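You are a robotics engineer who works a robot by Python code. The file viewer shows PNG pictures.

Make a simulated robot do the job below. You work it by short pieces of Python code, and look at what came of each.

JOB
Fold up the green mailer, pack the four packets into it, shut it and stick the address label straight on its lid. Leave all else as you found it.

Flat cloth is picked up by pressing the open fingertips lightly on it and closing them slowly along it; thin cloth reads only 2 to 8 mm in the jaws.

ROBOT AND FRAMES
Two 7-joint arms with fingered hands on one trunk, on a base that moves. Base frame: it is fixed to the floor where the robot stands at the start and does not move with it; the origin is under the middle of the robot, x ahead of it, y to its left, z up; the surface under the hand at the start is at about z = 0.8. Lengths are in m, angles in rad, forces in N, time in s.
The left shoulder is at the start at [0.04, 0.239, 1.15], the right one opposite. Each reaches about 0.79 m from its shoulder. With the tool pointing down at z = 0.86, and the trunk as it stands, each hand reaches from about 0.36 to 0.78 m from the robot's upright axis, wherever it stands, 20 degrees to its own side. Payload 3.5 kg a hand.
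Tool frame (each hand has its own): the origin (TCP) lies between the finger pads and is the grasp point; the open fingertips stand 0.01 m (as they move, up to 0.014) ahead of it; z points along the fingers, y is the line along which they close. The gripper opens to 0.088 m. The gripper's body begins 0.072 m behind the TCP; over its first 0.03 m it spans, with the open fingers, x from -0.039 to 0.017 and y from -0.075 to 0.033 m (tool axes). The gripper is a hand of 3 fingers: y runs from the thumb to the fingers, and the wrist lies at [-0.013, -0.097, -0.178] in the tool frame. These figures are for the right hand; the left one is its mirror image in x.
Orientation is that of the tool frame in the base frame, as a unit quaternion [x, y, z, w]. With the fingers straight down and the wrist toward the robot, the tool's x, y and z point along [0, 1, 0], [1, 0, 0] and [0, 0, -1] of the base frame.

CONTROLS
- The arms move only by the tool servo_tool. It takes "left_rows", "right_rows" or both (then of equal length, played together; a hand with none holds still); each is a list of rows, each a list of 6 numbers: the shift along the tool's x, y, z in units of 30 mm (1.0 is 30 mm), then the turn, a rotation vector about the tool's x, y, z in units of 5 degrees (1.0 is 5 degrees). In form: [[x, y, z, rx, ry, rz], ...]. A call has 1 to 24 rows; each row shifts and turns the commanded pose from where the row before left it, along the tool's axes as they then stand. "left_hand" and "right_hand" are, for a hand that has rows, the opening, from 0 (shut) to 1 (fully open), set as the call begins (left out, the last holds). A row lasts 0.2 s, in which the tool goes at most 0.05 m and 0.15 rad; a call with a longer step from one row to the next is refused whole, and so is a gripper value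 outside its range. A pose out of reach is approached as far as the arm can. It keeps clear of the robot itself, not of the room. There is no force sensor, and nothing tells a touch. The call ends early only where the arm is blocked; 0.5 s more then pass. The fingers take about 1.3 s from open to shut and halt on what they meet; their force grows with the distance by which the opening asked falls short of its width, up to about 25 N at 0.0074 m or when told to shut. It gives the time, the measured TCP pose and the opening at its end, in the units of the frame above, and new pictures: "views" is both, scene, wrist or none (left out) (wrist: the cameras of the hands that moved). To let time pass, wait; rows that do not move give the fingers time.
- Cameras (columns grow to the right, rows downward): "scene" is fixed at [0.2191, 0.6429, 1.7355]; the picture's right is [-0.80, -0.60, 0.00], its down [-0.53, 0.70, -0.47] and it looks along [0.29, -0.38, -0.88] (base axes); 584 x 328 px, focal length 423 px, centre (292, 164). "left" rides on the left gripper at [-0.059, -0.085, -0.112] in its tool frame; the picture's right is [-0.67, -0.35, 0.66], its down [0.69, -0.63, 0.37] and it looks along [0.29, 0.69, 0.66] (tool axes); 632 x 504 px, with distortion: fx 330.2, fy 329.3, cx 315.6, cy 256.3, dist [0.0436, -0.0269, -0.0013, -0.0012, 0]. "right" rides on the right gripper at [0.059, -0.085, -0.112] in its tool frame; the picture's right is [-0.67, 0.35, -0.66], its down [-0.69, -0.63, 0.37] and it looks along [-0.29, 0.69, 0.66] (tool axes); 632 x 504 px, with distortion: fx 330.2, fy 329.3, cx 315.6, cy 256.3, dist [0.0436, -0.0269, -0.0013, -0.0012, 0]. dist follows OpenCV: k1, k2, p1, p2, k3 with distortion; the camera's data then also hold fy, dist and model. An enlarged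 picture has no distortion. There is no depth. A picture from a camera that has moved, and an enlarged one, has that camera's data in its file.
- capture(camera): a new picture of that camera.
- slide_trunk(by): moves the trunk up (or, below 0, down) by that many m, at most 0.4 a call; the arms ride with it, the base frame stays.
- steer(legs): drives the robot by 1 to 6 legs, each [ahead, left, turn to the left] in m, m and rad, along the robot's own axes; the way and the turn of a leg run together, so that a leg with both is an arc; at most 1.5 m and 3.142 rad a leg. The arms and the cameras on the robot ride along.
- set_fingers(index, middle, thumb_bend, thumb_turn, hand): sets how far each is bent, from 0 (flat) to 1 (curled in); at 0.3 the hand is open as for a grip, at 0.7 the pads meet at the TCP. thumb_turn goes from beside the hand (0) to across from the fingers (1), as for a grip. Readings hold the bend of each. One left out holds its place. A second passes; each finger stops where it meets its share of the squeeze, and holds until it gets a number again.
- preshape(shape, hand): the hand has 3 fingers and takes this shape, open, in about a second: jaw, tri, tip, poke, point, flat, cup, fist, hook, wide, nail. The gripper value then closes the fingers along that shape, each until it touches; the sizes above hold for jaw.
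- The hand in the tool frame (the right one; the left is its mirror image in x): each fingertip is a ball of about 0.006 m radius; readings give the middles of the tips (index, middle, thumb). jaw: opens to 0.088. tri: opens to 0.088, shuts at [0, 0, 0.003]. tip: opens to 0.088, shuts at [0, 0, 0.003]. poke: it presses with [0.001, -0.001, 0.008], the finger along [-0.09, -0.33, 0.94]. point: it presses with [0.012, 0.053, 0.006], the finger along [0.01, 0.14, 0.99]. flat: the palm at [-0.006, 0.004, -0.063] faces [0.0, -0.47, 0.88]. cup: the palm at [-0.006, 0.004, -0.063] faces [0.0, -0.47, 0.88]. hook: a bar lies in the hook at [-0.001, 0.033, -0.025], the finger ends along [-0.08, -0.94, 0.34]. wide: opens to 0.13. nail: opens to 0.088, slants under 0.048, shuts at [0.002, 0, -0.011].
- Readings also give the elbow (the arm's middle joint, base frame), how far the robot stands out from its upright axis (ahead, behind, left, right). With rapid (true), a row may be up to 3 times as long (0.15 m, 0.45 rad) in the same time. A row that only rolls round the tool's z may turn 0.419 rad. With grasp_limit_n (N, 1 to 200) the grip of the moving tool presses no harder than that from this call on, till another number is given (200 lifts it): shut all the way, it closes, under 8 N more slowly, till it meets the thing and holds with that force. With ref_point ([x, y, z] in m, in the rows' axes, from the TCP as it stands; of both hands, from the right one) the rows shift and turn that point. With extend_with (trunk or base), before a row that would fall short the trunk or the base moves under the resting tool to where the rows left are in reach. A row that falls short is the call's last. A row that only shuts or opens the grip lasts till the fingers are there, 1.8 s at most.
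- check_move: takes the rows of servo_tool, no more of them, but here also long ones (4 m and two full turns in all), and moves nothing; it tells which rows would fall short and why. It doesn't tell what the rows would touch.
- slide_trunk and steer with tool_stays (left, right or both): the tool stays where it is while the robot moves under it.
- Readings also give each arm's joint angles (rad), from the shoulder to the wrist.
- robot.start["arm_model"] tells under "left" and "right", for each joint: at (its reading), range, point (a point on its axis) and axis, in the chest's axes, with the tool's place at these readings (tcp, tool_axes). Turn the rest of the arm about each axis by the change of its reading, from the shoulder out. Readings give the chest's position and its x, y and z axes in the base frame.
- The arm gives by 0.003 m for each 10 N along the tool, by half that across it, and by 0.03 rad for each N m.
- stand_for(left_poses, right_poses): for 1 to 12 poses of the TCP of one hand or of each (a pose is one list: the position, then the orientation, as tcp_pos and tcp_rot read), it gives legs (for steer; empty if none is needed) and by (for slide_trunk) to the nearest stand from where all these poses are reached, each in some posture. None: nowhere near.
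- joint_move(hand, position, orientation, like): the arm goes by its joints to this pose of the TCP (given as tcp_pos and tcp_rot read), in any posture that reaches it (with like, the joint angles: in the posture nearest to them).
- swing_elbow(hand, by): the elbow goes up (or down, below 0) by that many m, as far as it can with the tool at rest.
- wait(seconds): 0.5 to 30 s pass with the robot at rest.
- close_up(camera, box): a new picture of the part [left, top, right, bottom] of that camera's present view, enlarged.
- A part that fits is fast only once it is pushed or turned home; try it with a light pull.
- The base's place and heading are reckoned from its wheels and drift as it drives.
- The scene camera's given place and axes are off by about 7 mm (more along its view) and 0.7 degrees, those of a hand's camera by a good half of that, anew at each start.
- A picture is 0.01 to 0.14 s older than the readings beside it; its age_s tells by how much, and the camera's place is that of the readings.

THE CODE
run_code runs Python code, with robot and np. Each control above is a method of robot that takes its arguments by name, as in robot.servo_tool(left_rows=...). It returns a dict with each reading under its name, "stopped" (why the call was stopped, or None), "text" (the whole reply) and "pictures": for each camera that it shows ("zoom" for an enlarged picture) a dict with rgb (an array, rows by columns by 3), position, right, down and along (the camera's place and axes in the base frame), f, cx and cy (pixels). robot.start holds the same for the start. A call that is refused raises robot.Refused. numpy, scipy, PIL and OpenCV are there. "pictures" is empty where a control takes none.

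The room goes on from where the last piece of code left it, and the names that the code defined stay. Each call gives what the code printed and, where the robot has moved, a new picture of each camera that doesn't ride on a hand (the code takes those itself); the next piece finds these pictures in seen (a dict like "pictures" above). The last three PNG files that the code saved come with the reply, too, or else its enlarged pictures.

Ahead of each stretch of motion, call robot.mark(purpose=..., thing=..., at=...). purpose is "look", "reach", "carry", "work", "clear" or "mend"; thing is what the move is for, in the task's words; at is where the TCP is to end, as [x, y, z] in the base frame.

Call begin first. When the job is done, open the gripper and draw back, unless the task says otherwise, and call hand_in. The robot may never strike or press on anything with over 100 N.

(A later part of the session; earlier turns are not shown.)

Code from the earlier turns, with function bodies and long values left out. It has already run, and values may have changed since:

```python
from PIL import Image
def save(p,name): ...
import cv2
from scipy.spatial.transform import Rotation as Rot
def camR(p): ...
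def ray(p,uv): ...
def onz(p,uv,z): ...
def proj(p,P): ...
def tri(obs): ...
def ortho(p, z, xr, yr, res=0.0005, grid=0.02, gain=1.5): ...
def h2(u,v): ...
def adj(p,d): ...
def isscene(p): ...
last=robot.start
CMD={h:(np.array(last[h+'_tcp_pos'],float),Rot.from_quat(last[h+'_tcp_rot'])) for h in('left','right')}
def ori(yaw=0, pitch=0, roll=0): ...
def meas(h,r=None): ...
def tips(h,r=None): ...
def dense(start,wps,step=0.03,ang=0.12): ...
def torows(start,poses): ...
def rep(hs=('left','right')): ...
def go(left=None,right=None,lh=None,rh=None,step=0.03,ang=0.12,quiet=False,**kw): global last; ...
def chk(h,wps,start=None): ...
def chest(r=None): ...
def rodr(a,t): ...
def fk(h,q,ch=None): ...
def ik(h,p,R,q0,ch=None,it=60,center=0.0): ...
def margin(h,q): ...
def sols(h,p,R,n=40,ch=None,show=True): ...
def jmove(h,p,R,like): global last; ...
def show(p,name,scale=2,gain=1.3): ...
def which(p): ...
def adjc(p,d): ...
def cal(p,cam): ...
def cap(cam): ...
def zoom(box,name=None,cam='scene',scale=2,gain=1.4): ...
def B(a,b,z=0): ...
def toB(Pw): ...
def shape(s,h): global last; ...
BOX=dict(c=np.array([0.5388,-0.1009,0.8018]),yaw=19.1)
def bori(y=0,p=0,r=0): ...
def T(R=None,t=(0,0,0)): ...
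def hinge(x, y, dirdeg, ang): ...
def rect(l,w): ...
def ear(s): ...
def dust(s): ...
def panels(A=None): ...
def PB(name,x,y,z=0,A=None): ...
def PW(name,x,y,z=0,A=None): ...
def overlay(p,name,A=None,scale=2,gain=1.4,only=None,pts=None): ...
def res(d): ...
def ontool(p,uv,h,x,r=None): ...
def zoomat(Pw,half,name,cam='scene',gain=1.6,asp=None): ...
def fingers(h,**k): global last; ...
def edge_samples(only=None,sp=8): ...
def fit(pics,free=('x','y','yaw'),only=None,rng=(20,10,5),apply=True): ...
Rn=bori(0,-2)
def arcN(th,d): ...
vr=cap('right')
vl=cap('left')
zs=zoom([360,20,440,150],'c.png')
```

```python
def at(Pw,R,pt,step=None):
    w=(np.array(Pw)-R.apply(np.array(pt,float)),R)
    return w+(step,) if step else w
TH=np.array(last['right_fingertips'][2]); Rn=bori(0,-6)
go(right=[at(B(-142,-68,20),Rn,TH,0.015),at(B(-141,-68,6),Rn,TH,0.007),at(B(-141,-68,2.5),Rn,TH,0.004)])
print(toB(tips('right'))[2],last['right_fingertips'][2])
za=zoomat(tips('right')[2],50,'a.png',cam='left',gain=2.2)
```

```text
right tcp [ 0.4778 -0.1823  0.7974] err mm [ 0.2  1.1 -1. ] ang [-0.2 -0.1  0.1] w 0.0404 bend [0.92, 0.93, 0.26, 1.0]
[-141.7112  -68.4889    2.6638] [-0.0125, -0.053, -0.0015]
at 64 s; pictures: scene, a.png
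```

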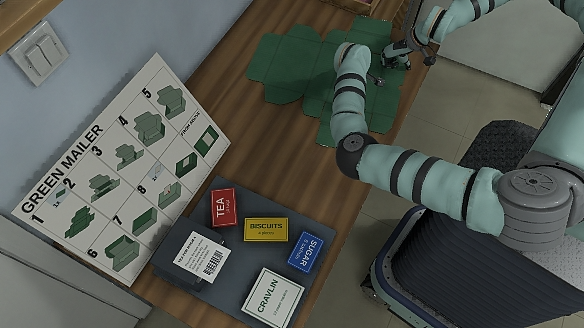

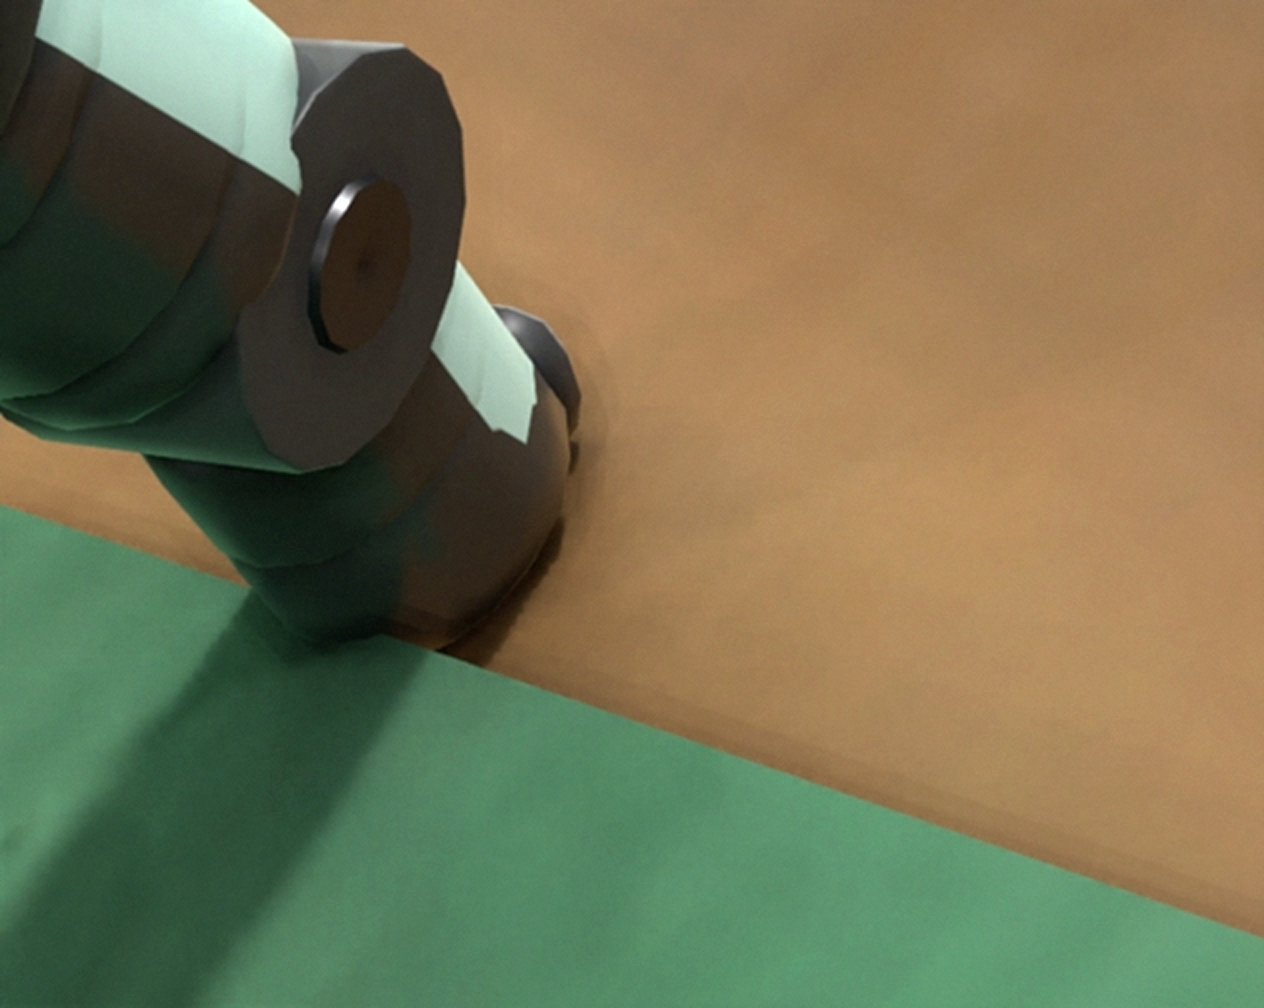

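```python
robot.mark(purpose='work',thing='front wall of the green mailer',at=B(-20,-60,50).tolist())
TH=np.array(last['right_fingertips'][2])
go(right=[at(B(-138,-68,1.8),Rn,TH,0.004),at(B(-131.5,-68,1.8),Rn,TH,0.003)])
print(toB(tips('right'))[2],last['right_fingertips'][2])
za=zoomat(B(-129,-50,0),60,'a.png',cam='left',gain=2.2)
go(right=[at(B(-131,-68,9),Rn,TH,0.003)])
print(toB(tips('right'))[2],last['right_fingertips'][2])
zb=zoomat(B(-129,-50,0),60,'b.png',cam='left',gain=2.2)
vr=cap('right'); overlay(vr,'c.png')
```

```text
right tcp [ 0.4871 -0.1794  0.7981] err mm [-0.2 -1.   1.5] ang [-0.1  0.1 -0.1] w 0.0413 bend [0.92, 0.93, 0.36, 1.0]
[-129.7219  -77.0501    5.4193] [-0.0208, -0.0509, -0.0037]
right tcp [ 0.4888 -0.1794  0.803 ] err mm [ 1.1 -1.2 -0.8] ang [-0.  -0.2  0.1] w 0.036 bend [0.92, 0.93, 0.34, 1.0]
[-118.6601  -75.9463    4.8766] [-0.0189, -0.041, 0.0005]
at 75 s; pictures: scene, a.png, b.png, c.png
```

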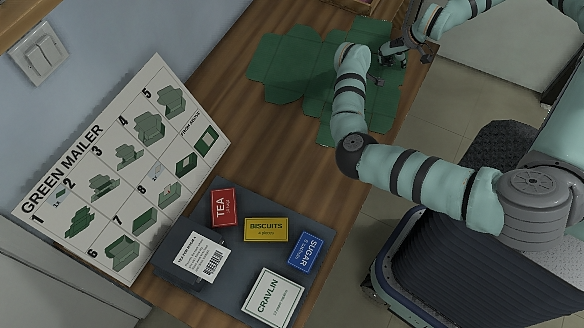

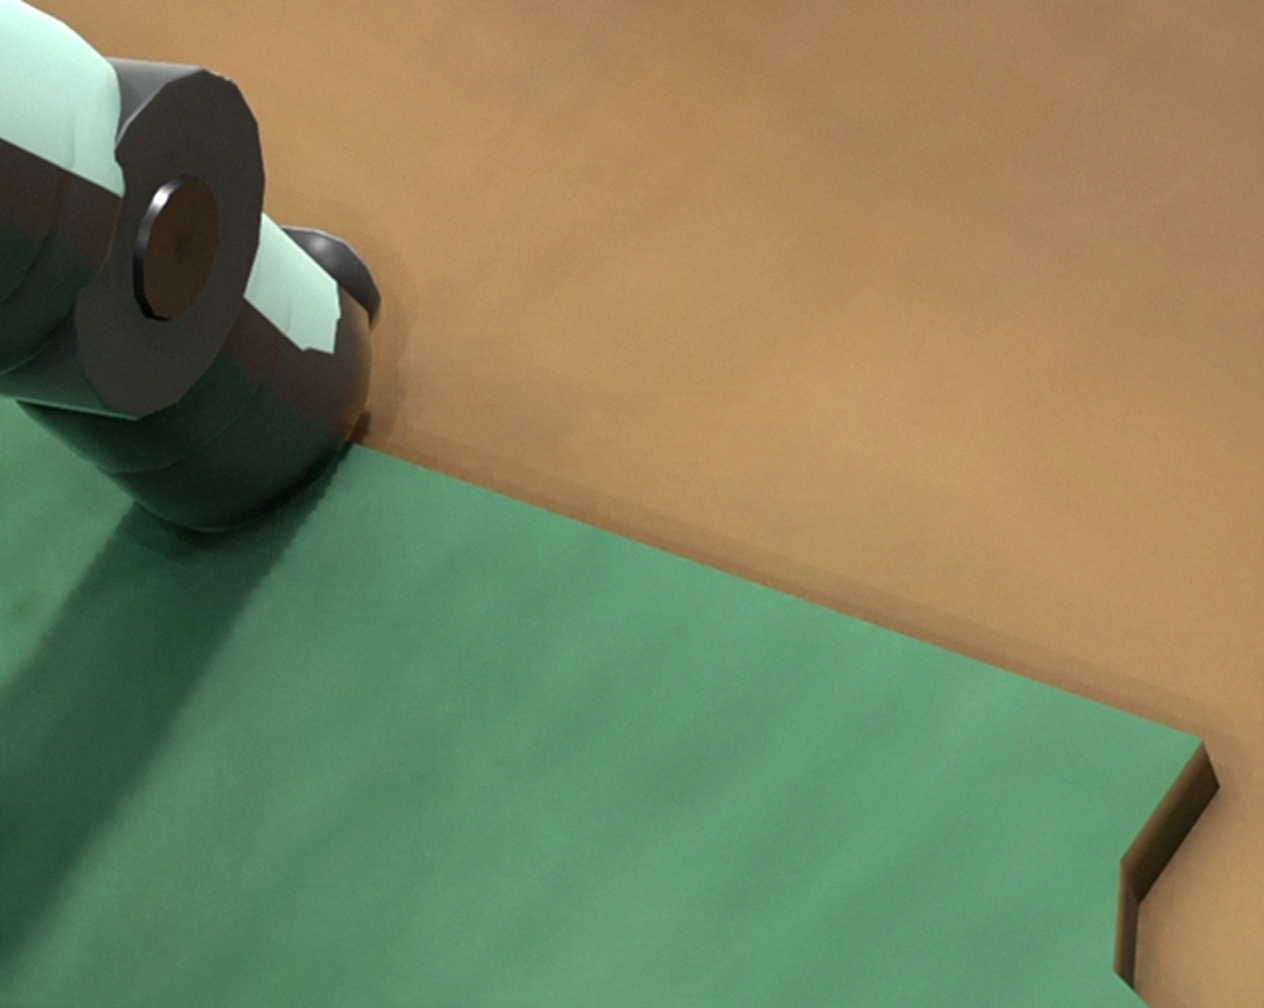

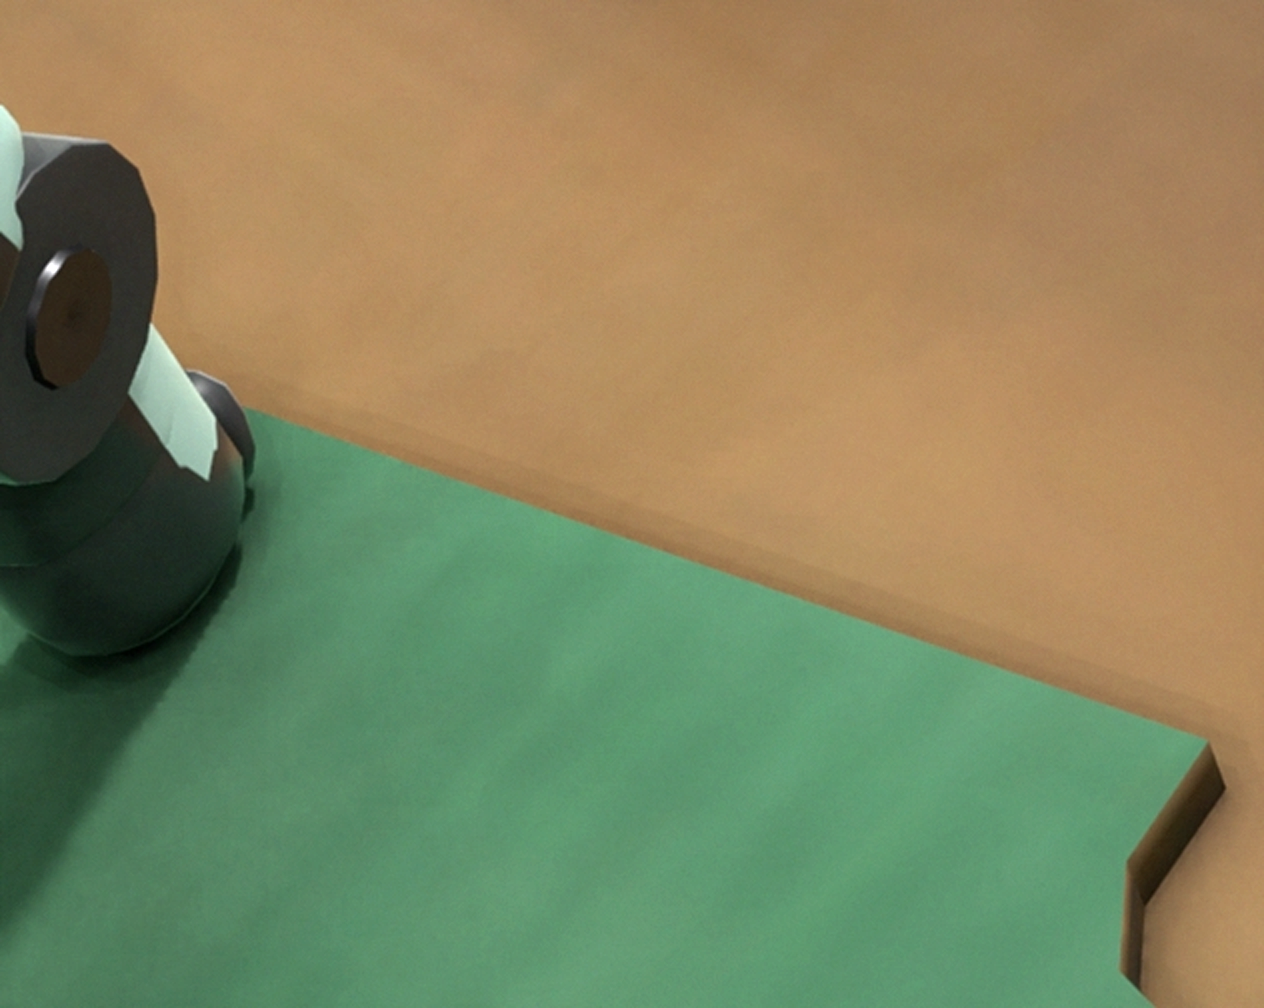

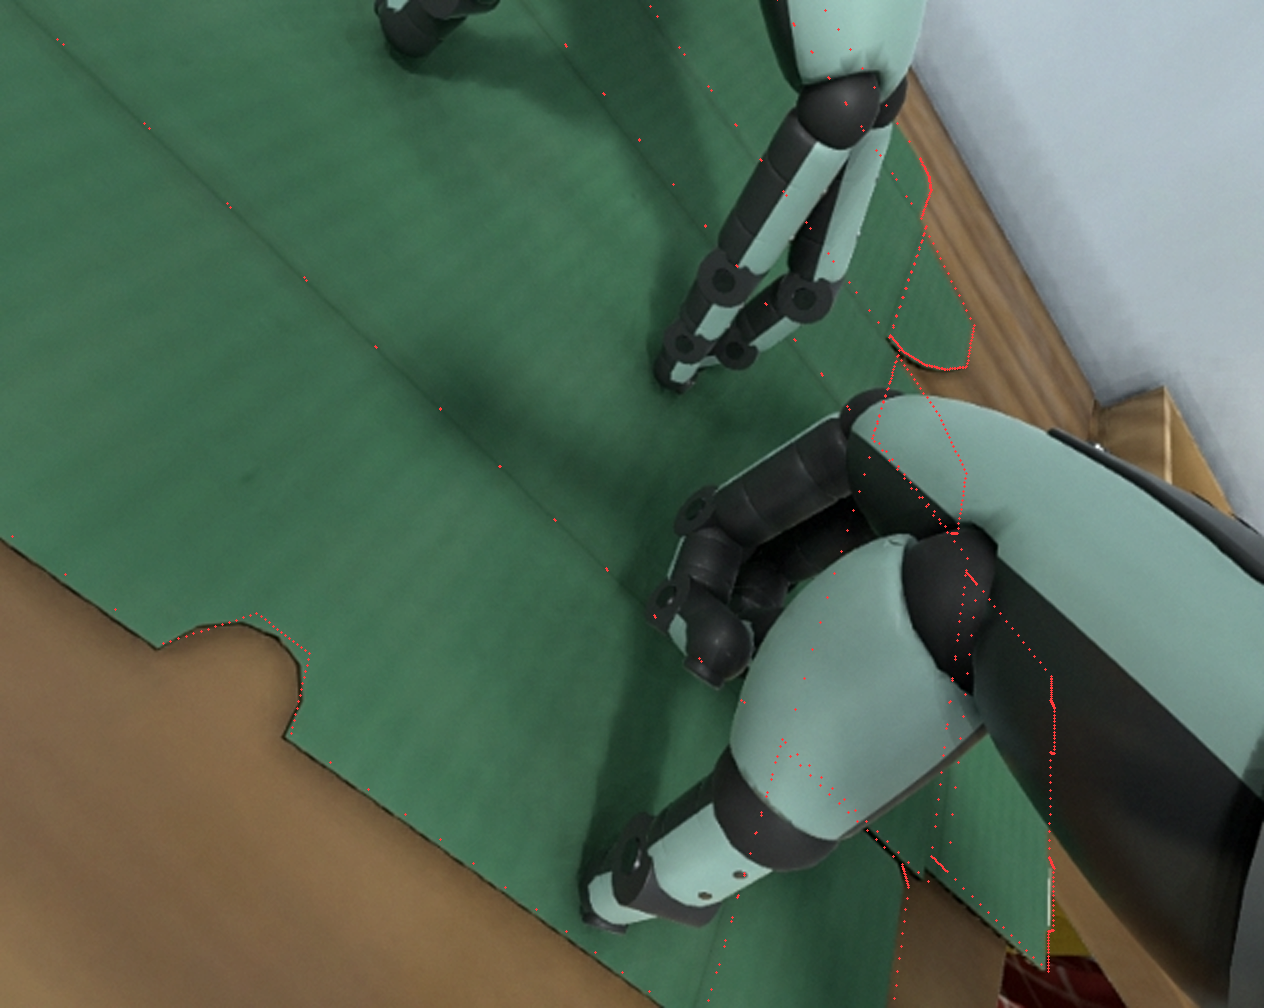

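```python
za=zoomat(tips('right')[2],45,'a.png',cam='right',gain=1.8)
zb=zoomat(tips('right')[2],50,'b.png',cam='left',gain=2.2)
zc_=zoomat(tips('left')[0],45,'c.png',cam='right',gain=2.2)
print(proj(za,tips('right')[2])*2,proj(zb,tips('right')[2])*2,proj(zc_,tips('left'))*2)
for z_,Pw in((za,tips('right')[2]),(zb,tips('right')[2]),(zc_,tips('left')[0])): print('px/mm',2*z_['f']/((Pw-z_['position'])@z_['along'])/1000)
print(robot.capture(camera='left')['text'][:1500])
```

```text
[636.4291 513.9886] [636.3103 515.693 ] [[  646.2379   514.7462]
 [  791.5699   384.5309]
 [-1201.1443 -1812.2334]]
px/mm 37.57718611504468
px/mm 22.435371717595082
px/mm 25.936727996646383
taken
at 85 s; pictures: a.png, b.png, c.png
```

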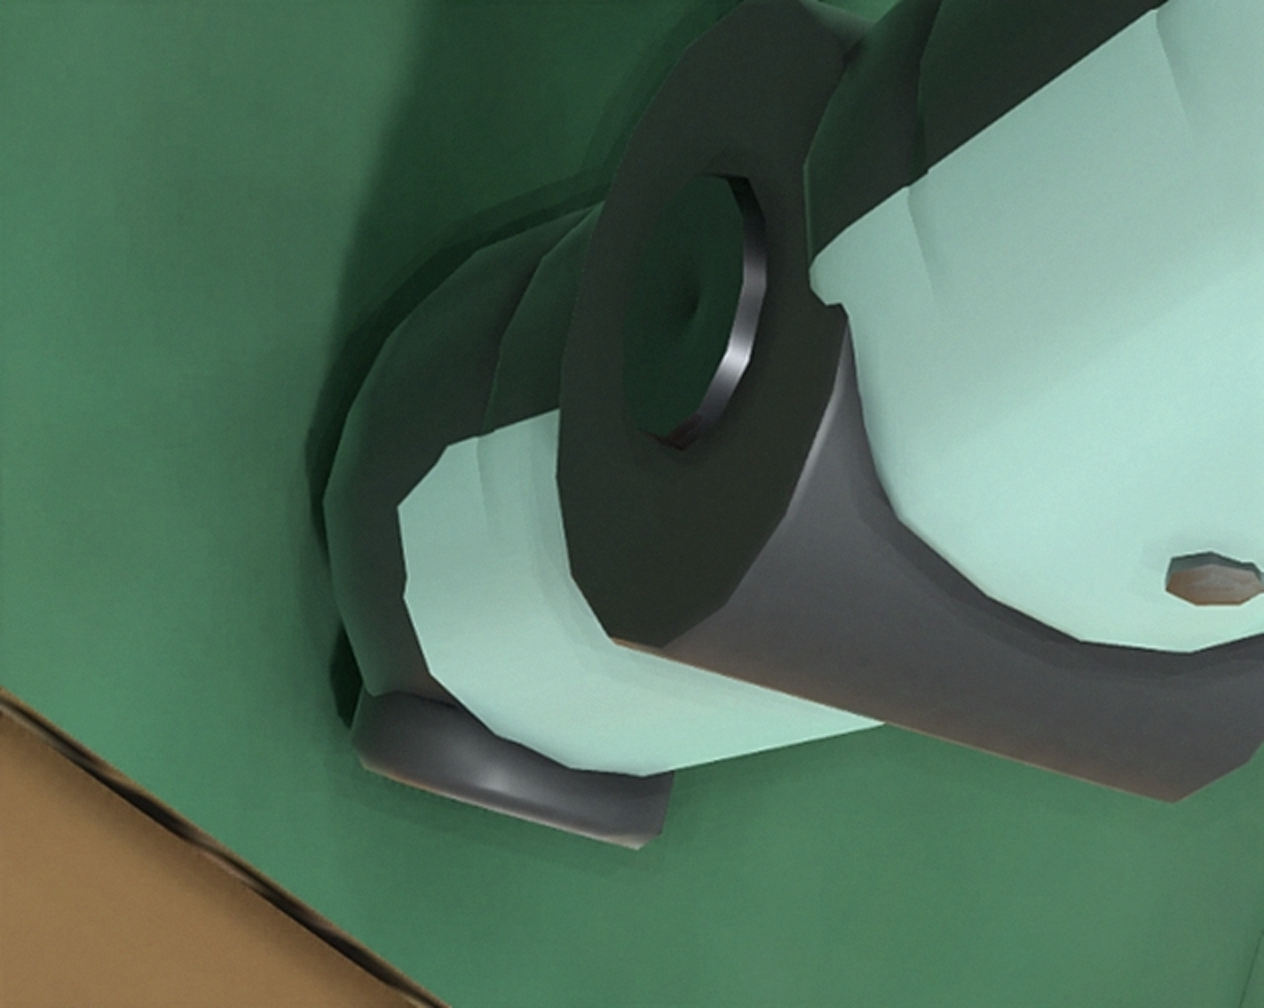

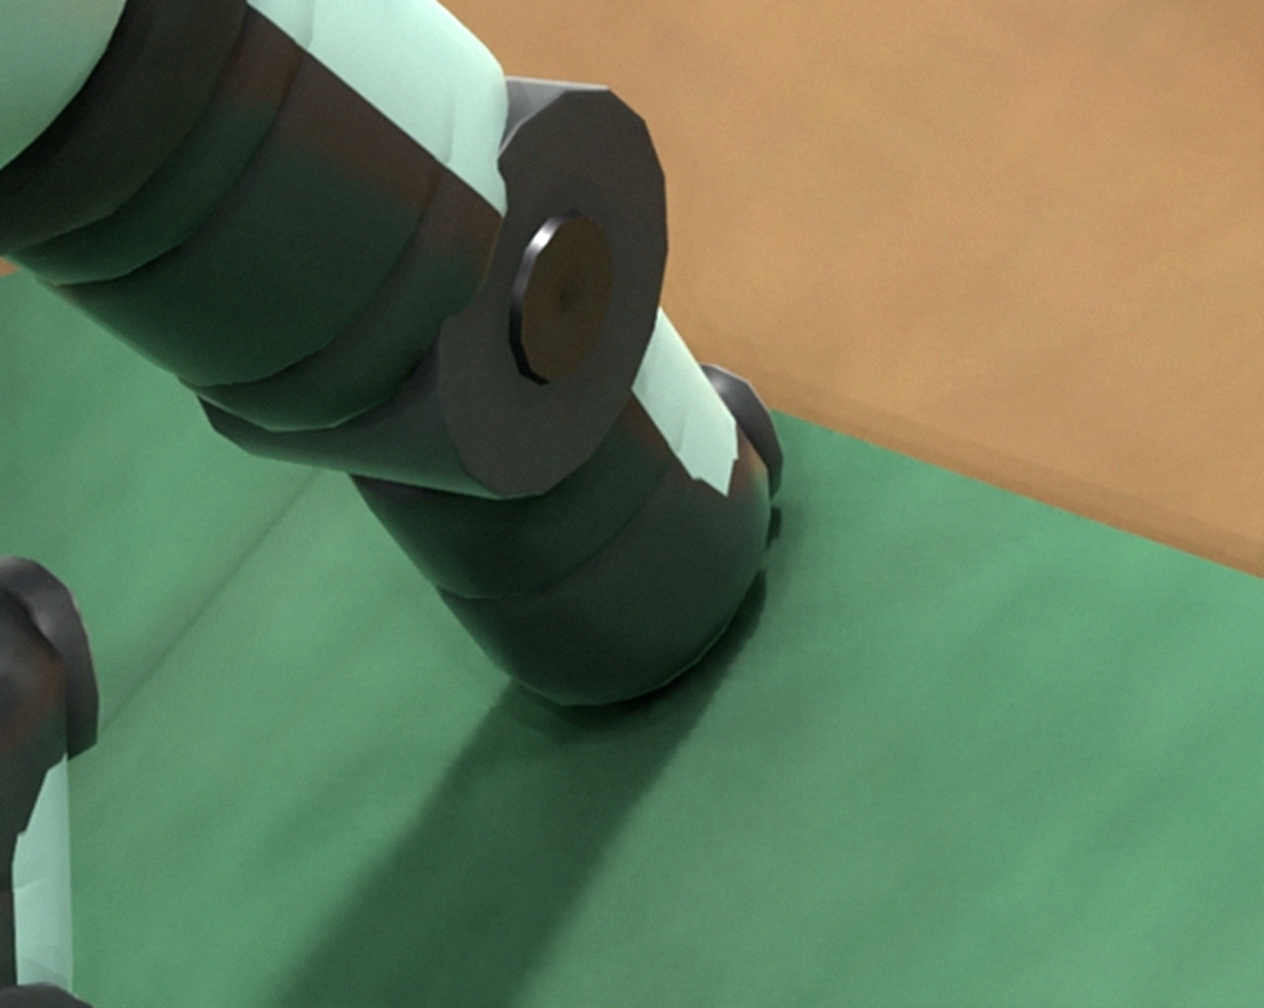

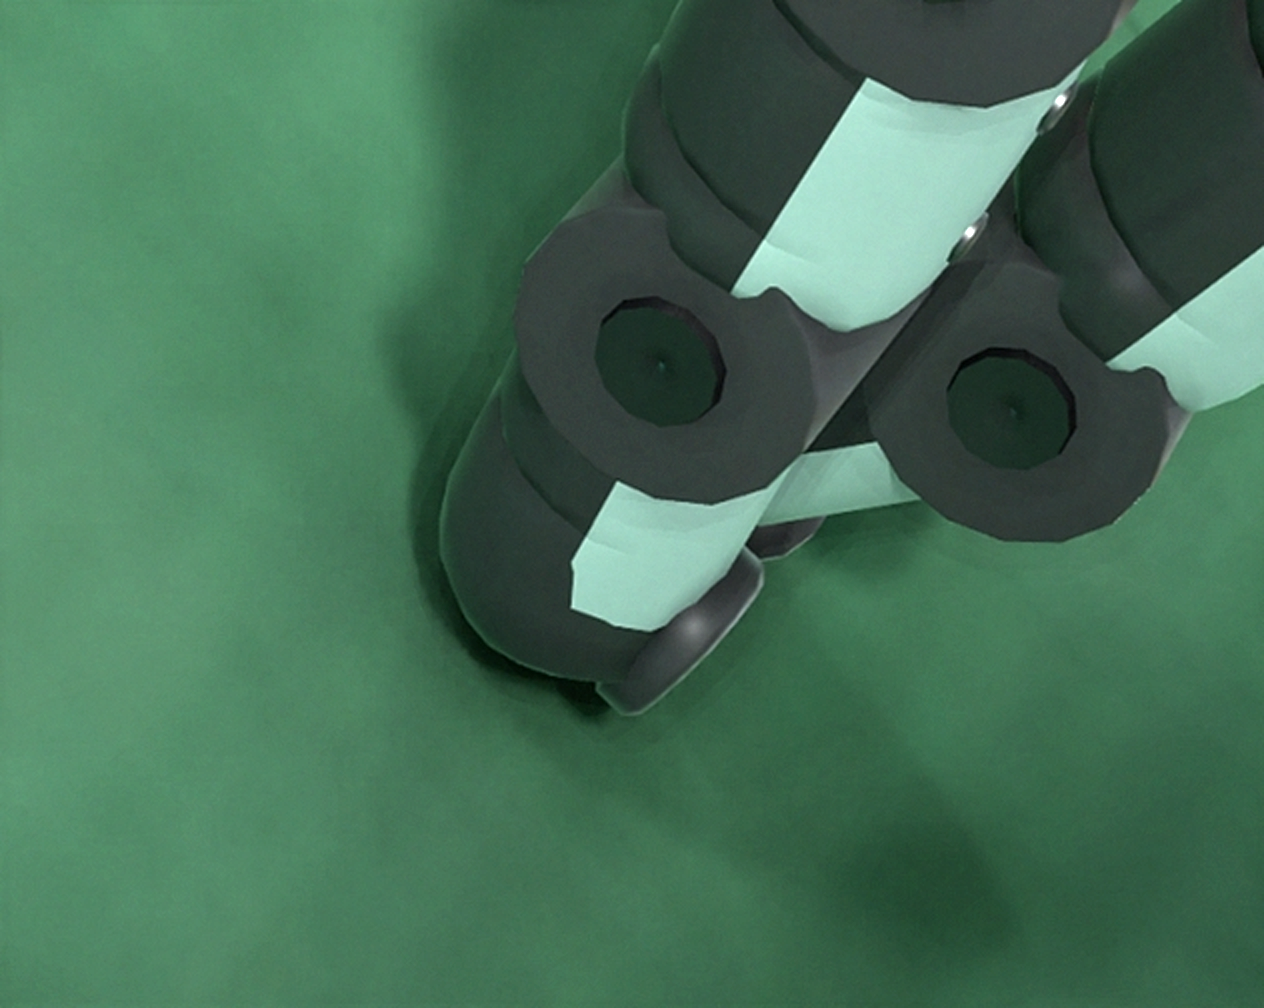

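```python
robot.mark(purpose='clear',thing='front wall of the green mailer',at=(CMD['right'][0]+[-0.02,-0.02,0.04]).tolist())
go(right=[(CMD['right'][0]+[0,0,0.015],CMD['right'][1]),(CMD['right'][0]+[-0.03,-0.02,0.05],bori(0,0))])
def relpose(h):
    Rb=Rot.from_euler('z',BOX['yaw'],degrees=True); return Rb.inv().apply(CMD[h][0]-BOX['c']),Rb.inv()*CMD[h][1]
def abspose(rel,c,yaw):
    Rb=Rot.from_euler('z',yaw,degrees=True); return np.array(c)+Rb.apply(rel[0]),Rb*rel[1]
rel=relpose('left'); c0=BOX['c'].copy(); y0=BOX['yaw']; c1=np.array([0.480,-0.105,0.8018]); y1=8.0
robot.mark(purpose='carry',thing='green mailer',at=abspose(rel,c1,y1)[0].tolist())
f=0.25
go(left=[abspose(rel,c0+(c1-c0)*f,y0+(y1-y0)*f)+(0.006,)])
zs=zoom([240,0,440,160]); overlay(zs,'a.png'); vl=cap('left'); overlay(vl,'b.png')
```

```text
right tcp [ 0.4601 -0.1974  0.8544] err mm [2.4 0.8 0.6] ang [-0.1 -0.1  0.1] w 0.035 bend [0.92, 0.93, 0.36, 1.0]
left tcp [ 0.5238 -0.08    0.8135] err mm [ 4.7 -0.7  7.2] ang [-1.  -0.9  0.6] w 0.0818 bend [0.31, 0.29, 0.34, 0.97]
at 91 s; pictures: scene, a.png, b.png
```

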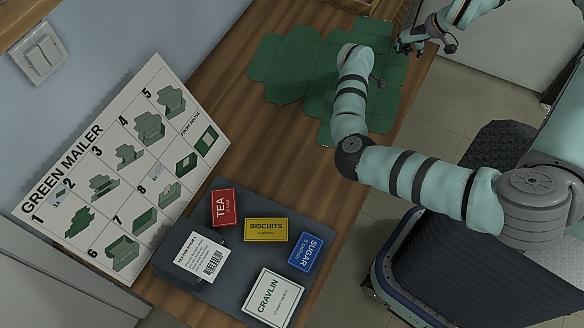

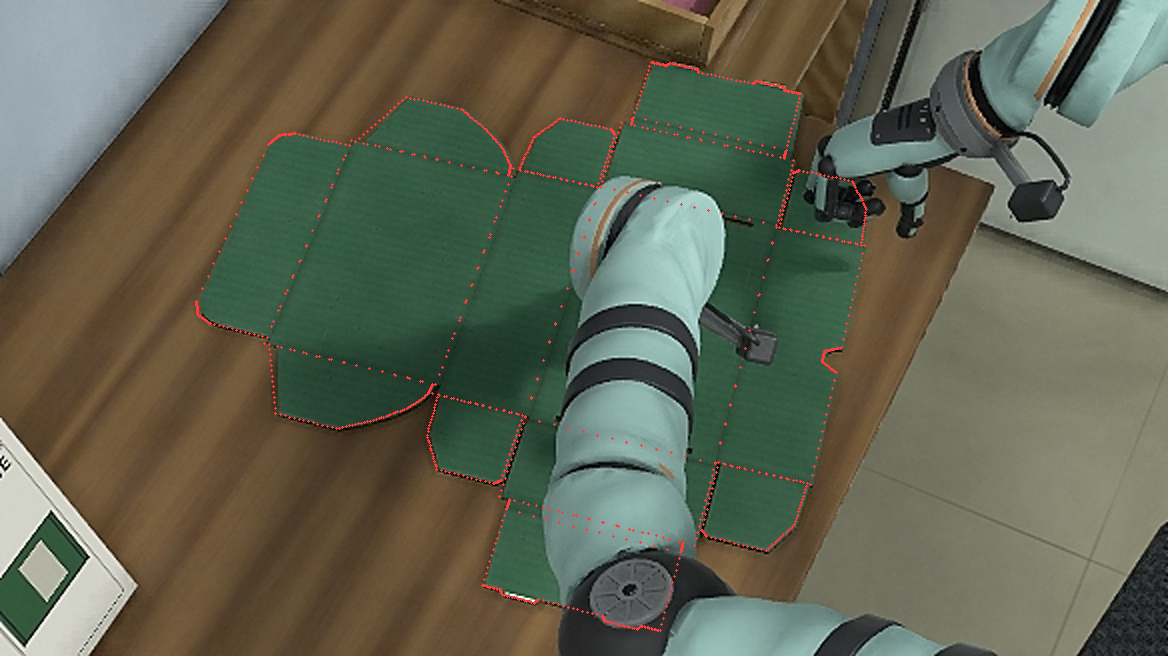

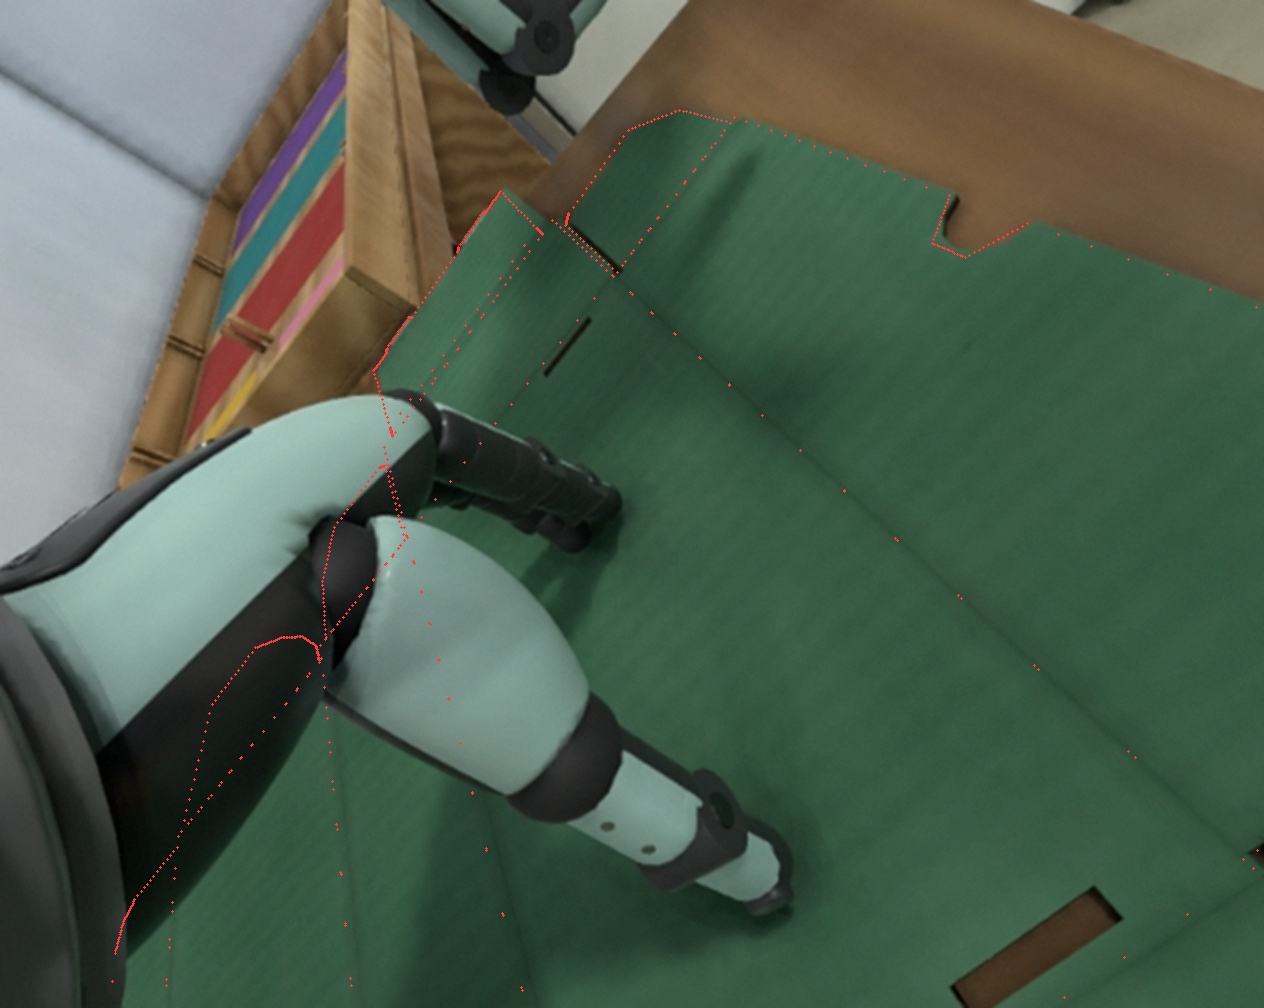

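```python
fit([vl,zs],('x','y','yaw'))
from matplotlib.path import Path as MPath
```

```text
fit {'x': np.float64(-1.19), 'y': np.float64(-0.47), 'yaw': np.float64(-0.1)} n [48, 154] med 0.34
{'c': array([ 0.5411, -0.0996,  0.8018]), 'yaw': np.float64(20.03)}
Traceback (most recent call last):
  File "code40", line 3, in <module>
    from matplotlib.path import Path as MPath
ModuleNotFoundError: No module named 'matplotlib'
at 91 s; pictures: none, as the robot has not moved
```

```python
def support(A=None):
    im=np.zeros((130,130),np.uint8)
    for k,(M,poly) in panels(A).items():
        Q=np.array([(M@np.array([x,y,0,1.]))[:2] for x,y in poly]); cv2.fillPoly(im,[np.round((Q+[200,320])/5).astype(np.int32)],1)
    j,i=np.nonzero(im); return np.c_[i*5-200,j*5-320]/1000.
SP=support(); print(len(SP)*25e-6,SP.mean(0))
from scipy.optimize import minimize_scalar
def simpush(pt,dw,n=12):
    c=BOX['c'][:2].copy(); y=np.radians(BOX['yaw']); pt=np.array(pt)/1000
    for i in range(n):
        R=np.array([[np.cos(y),-np.sin(y)],[np.sin(y),np.cos(y)]]); Pw=c+R@pt; r=(SP-pt)@R.T; v=np.array(dw)/n
        w=minimize_scalar(lambda w:np.linalg.norm(v+w*np.c_[-r[:,1],r[:,0]],axis=1).sum(),bounds=(-.3,.3),method='bounded').x
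        y+=w; R=np.array([[np.cos(y),-np.sin(y)],[np.sin(y),np.cos(y)]]); c=Pw+v-R@pt
    return c,np.degrees(y)
for dw in [(-0.09,-0.03),(-0.09,-0.06),(-0.10,-0.045),(-0.09,0),(-0.08,-0.08)]: print(dw,simpush((125,-135),dw))
pe=B(136,-137,10); print(pe)
r=chk('right',[(pe+[0,0,0.03],bori(0,0)),(pe,bori(0,0)),(pe+[-0.09,-0.05,0],bori(-10,0))])
```

```text
0.154775 [ 0.0646 -0.    ]
(-0.09, -0.03) (array([ 0.4829, -0.0853]), np.float64(2.9929687454549674))
(-0.09, -0.06) (array([ 0.4885, -0.1098]), np.float64(0.5253027982848603))
(-0.1, -0.045) (array([ 0.4792, -0.0942]), np.float64(0.26449887659265925))
(-0.09, 0) (array([ 0.4785, -0.06  ]), np.float64(5.006545290547642))
(-0.08, -0.08) (array([ 0.5007, -0.1278]), np.float64(-0.3828582400306794))
[ 0.7158 -0.1817  0.8118]
every row is in reach
right fingertips at the last pose, as now bent (base frame): [[0.614, -0.231, 0.848], [0.625, -0.24, 0.851], [0.591, -0.257, 0.812]]
at 94 s; pictures: scene
```

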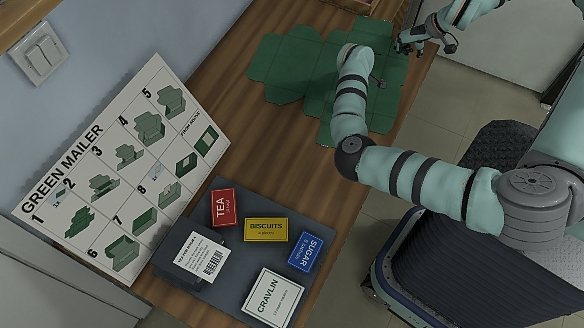

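```python
robot.mark(purpose='reach',thing='green mailer',at=B(136,-137,6).tolist())
go(left=[(CMD['left'][0]+[0,0,0.018],CMD['left'][1],0.012),((0.487,-0.05,0.83),ori(-89,-1.5))])
shape('poke','right')
IX=np.array(last['right_fingertips'][0]); Rp=ori(8,15)
go(right=[at(B(110,-137,45),Rp,IX),at(B(137,-137,18),Rp,IX,0.02),at(B(137,-137,3),Rp,IX,0.006)])
print(toB(tips('right')),last['right_fingertips'])
overlay(cap('right'),'a.png')
```

```text
left tcp [ 0.4869 -0.0512  0.8309] err mm [-0.1 -1.2  0.9] ang [ 0.2 -0.1  0.1] w 0.0818 bend [0.31, 0.3, 0.34, 0.97]
None [[0.0002, 0.0033, 0.0031], [-0.0079, -0.0021, -0.0353], [0.0106, 0.0009, -0.033]] [0.68, 0.9, 1.0, 0.91] 0.0001
right tcp [ 0.7155 -0.1825  0.8087] err mm [ 2.7 -0.4  1.8] ang [-0.2 -0.2  0.1] w 0.0001 bend [0.71, 0.93, 1.0, 1.0]
[[ 136.5566 -136.1459    4.4085]
 [ 120.3834 -142.7762   43.741 ]
 [ 125.4574 -130.0713   38.8237]] [[0.0017, 0.0001, 0.0026], [-0.0083, -0.0036, -0.0391], [0.0052, -0.0026, -0.0338]]
at 103 s; pictures: scene, a.png
```

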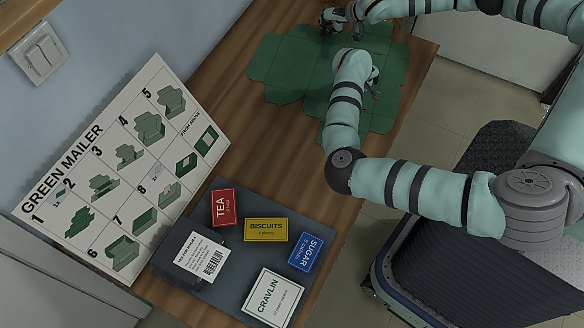

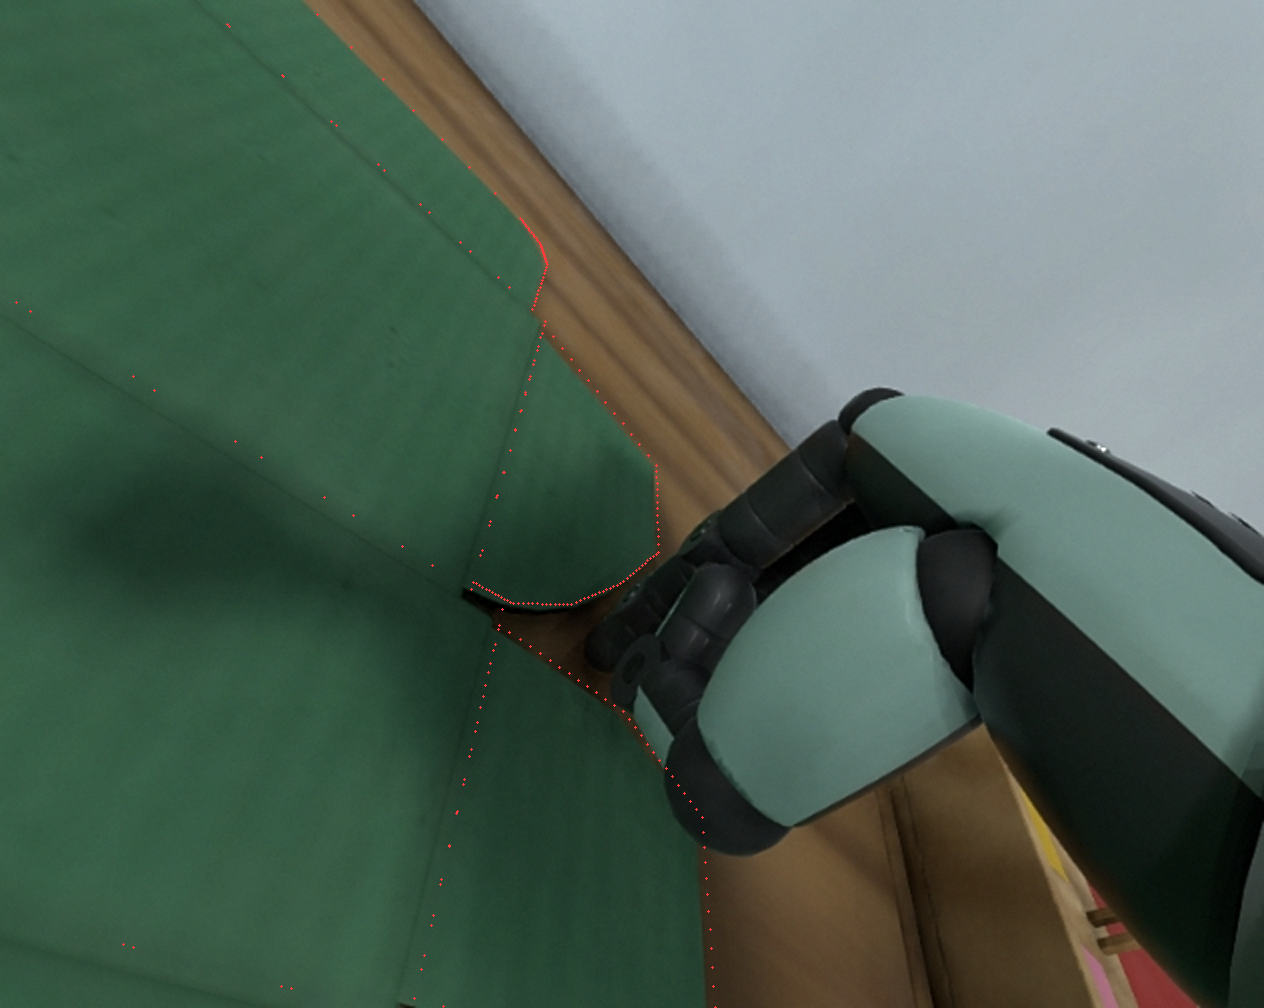

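```python
p0=CMD['right'][0].copy()
robot.mark(purpose='carry',thing='green mailer',at=(p0+[-0.096,-0.05,0]).tolist())
go(right=[(p0+[-0.008,-0.003,0],Rp,0.005),(p0+[-0.096,-0.05,-0.0005],Rp,0.009)])
print(tips('right'))
zs=zoom([240,0,460,170]); vl=cap('left'); vr=cap('right')
Image.fromarray(ortho(zs,0.802,(0.3,0.85),(-0.38,0.25),res=0.0006)).save('a.png'); show(vl,'b.png'); show(vr,'c.png')
```

```text
right tcp [ 0.6175 -0.2326  0.8078] err mm [ 0.7 -0.5  1.4] ang [-0.3 -0.   0.2] w 0.0001 bend [0.74, 0.93, 1.0, 1.0]
[[ 0.6128 -0.2305  0.8062]
 [ 0.6052 -0.2426  0.8447]
 [ 0.6056 -0.2289  0.8398]]
at 110 s; pictures: scene, a.png, b.png, c.png
```

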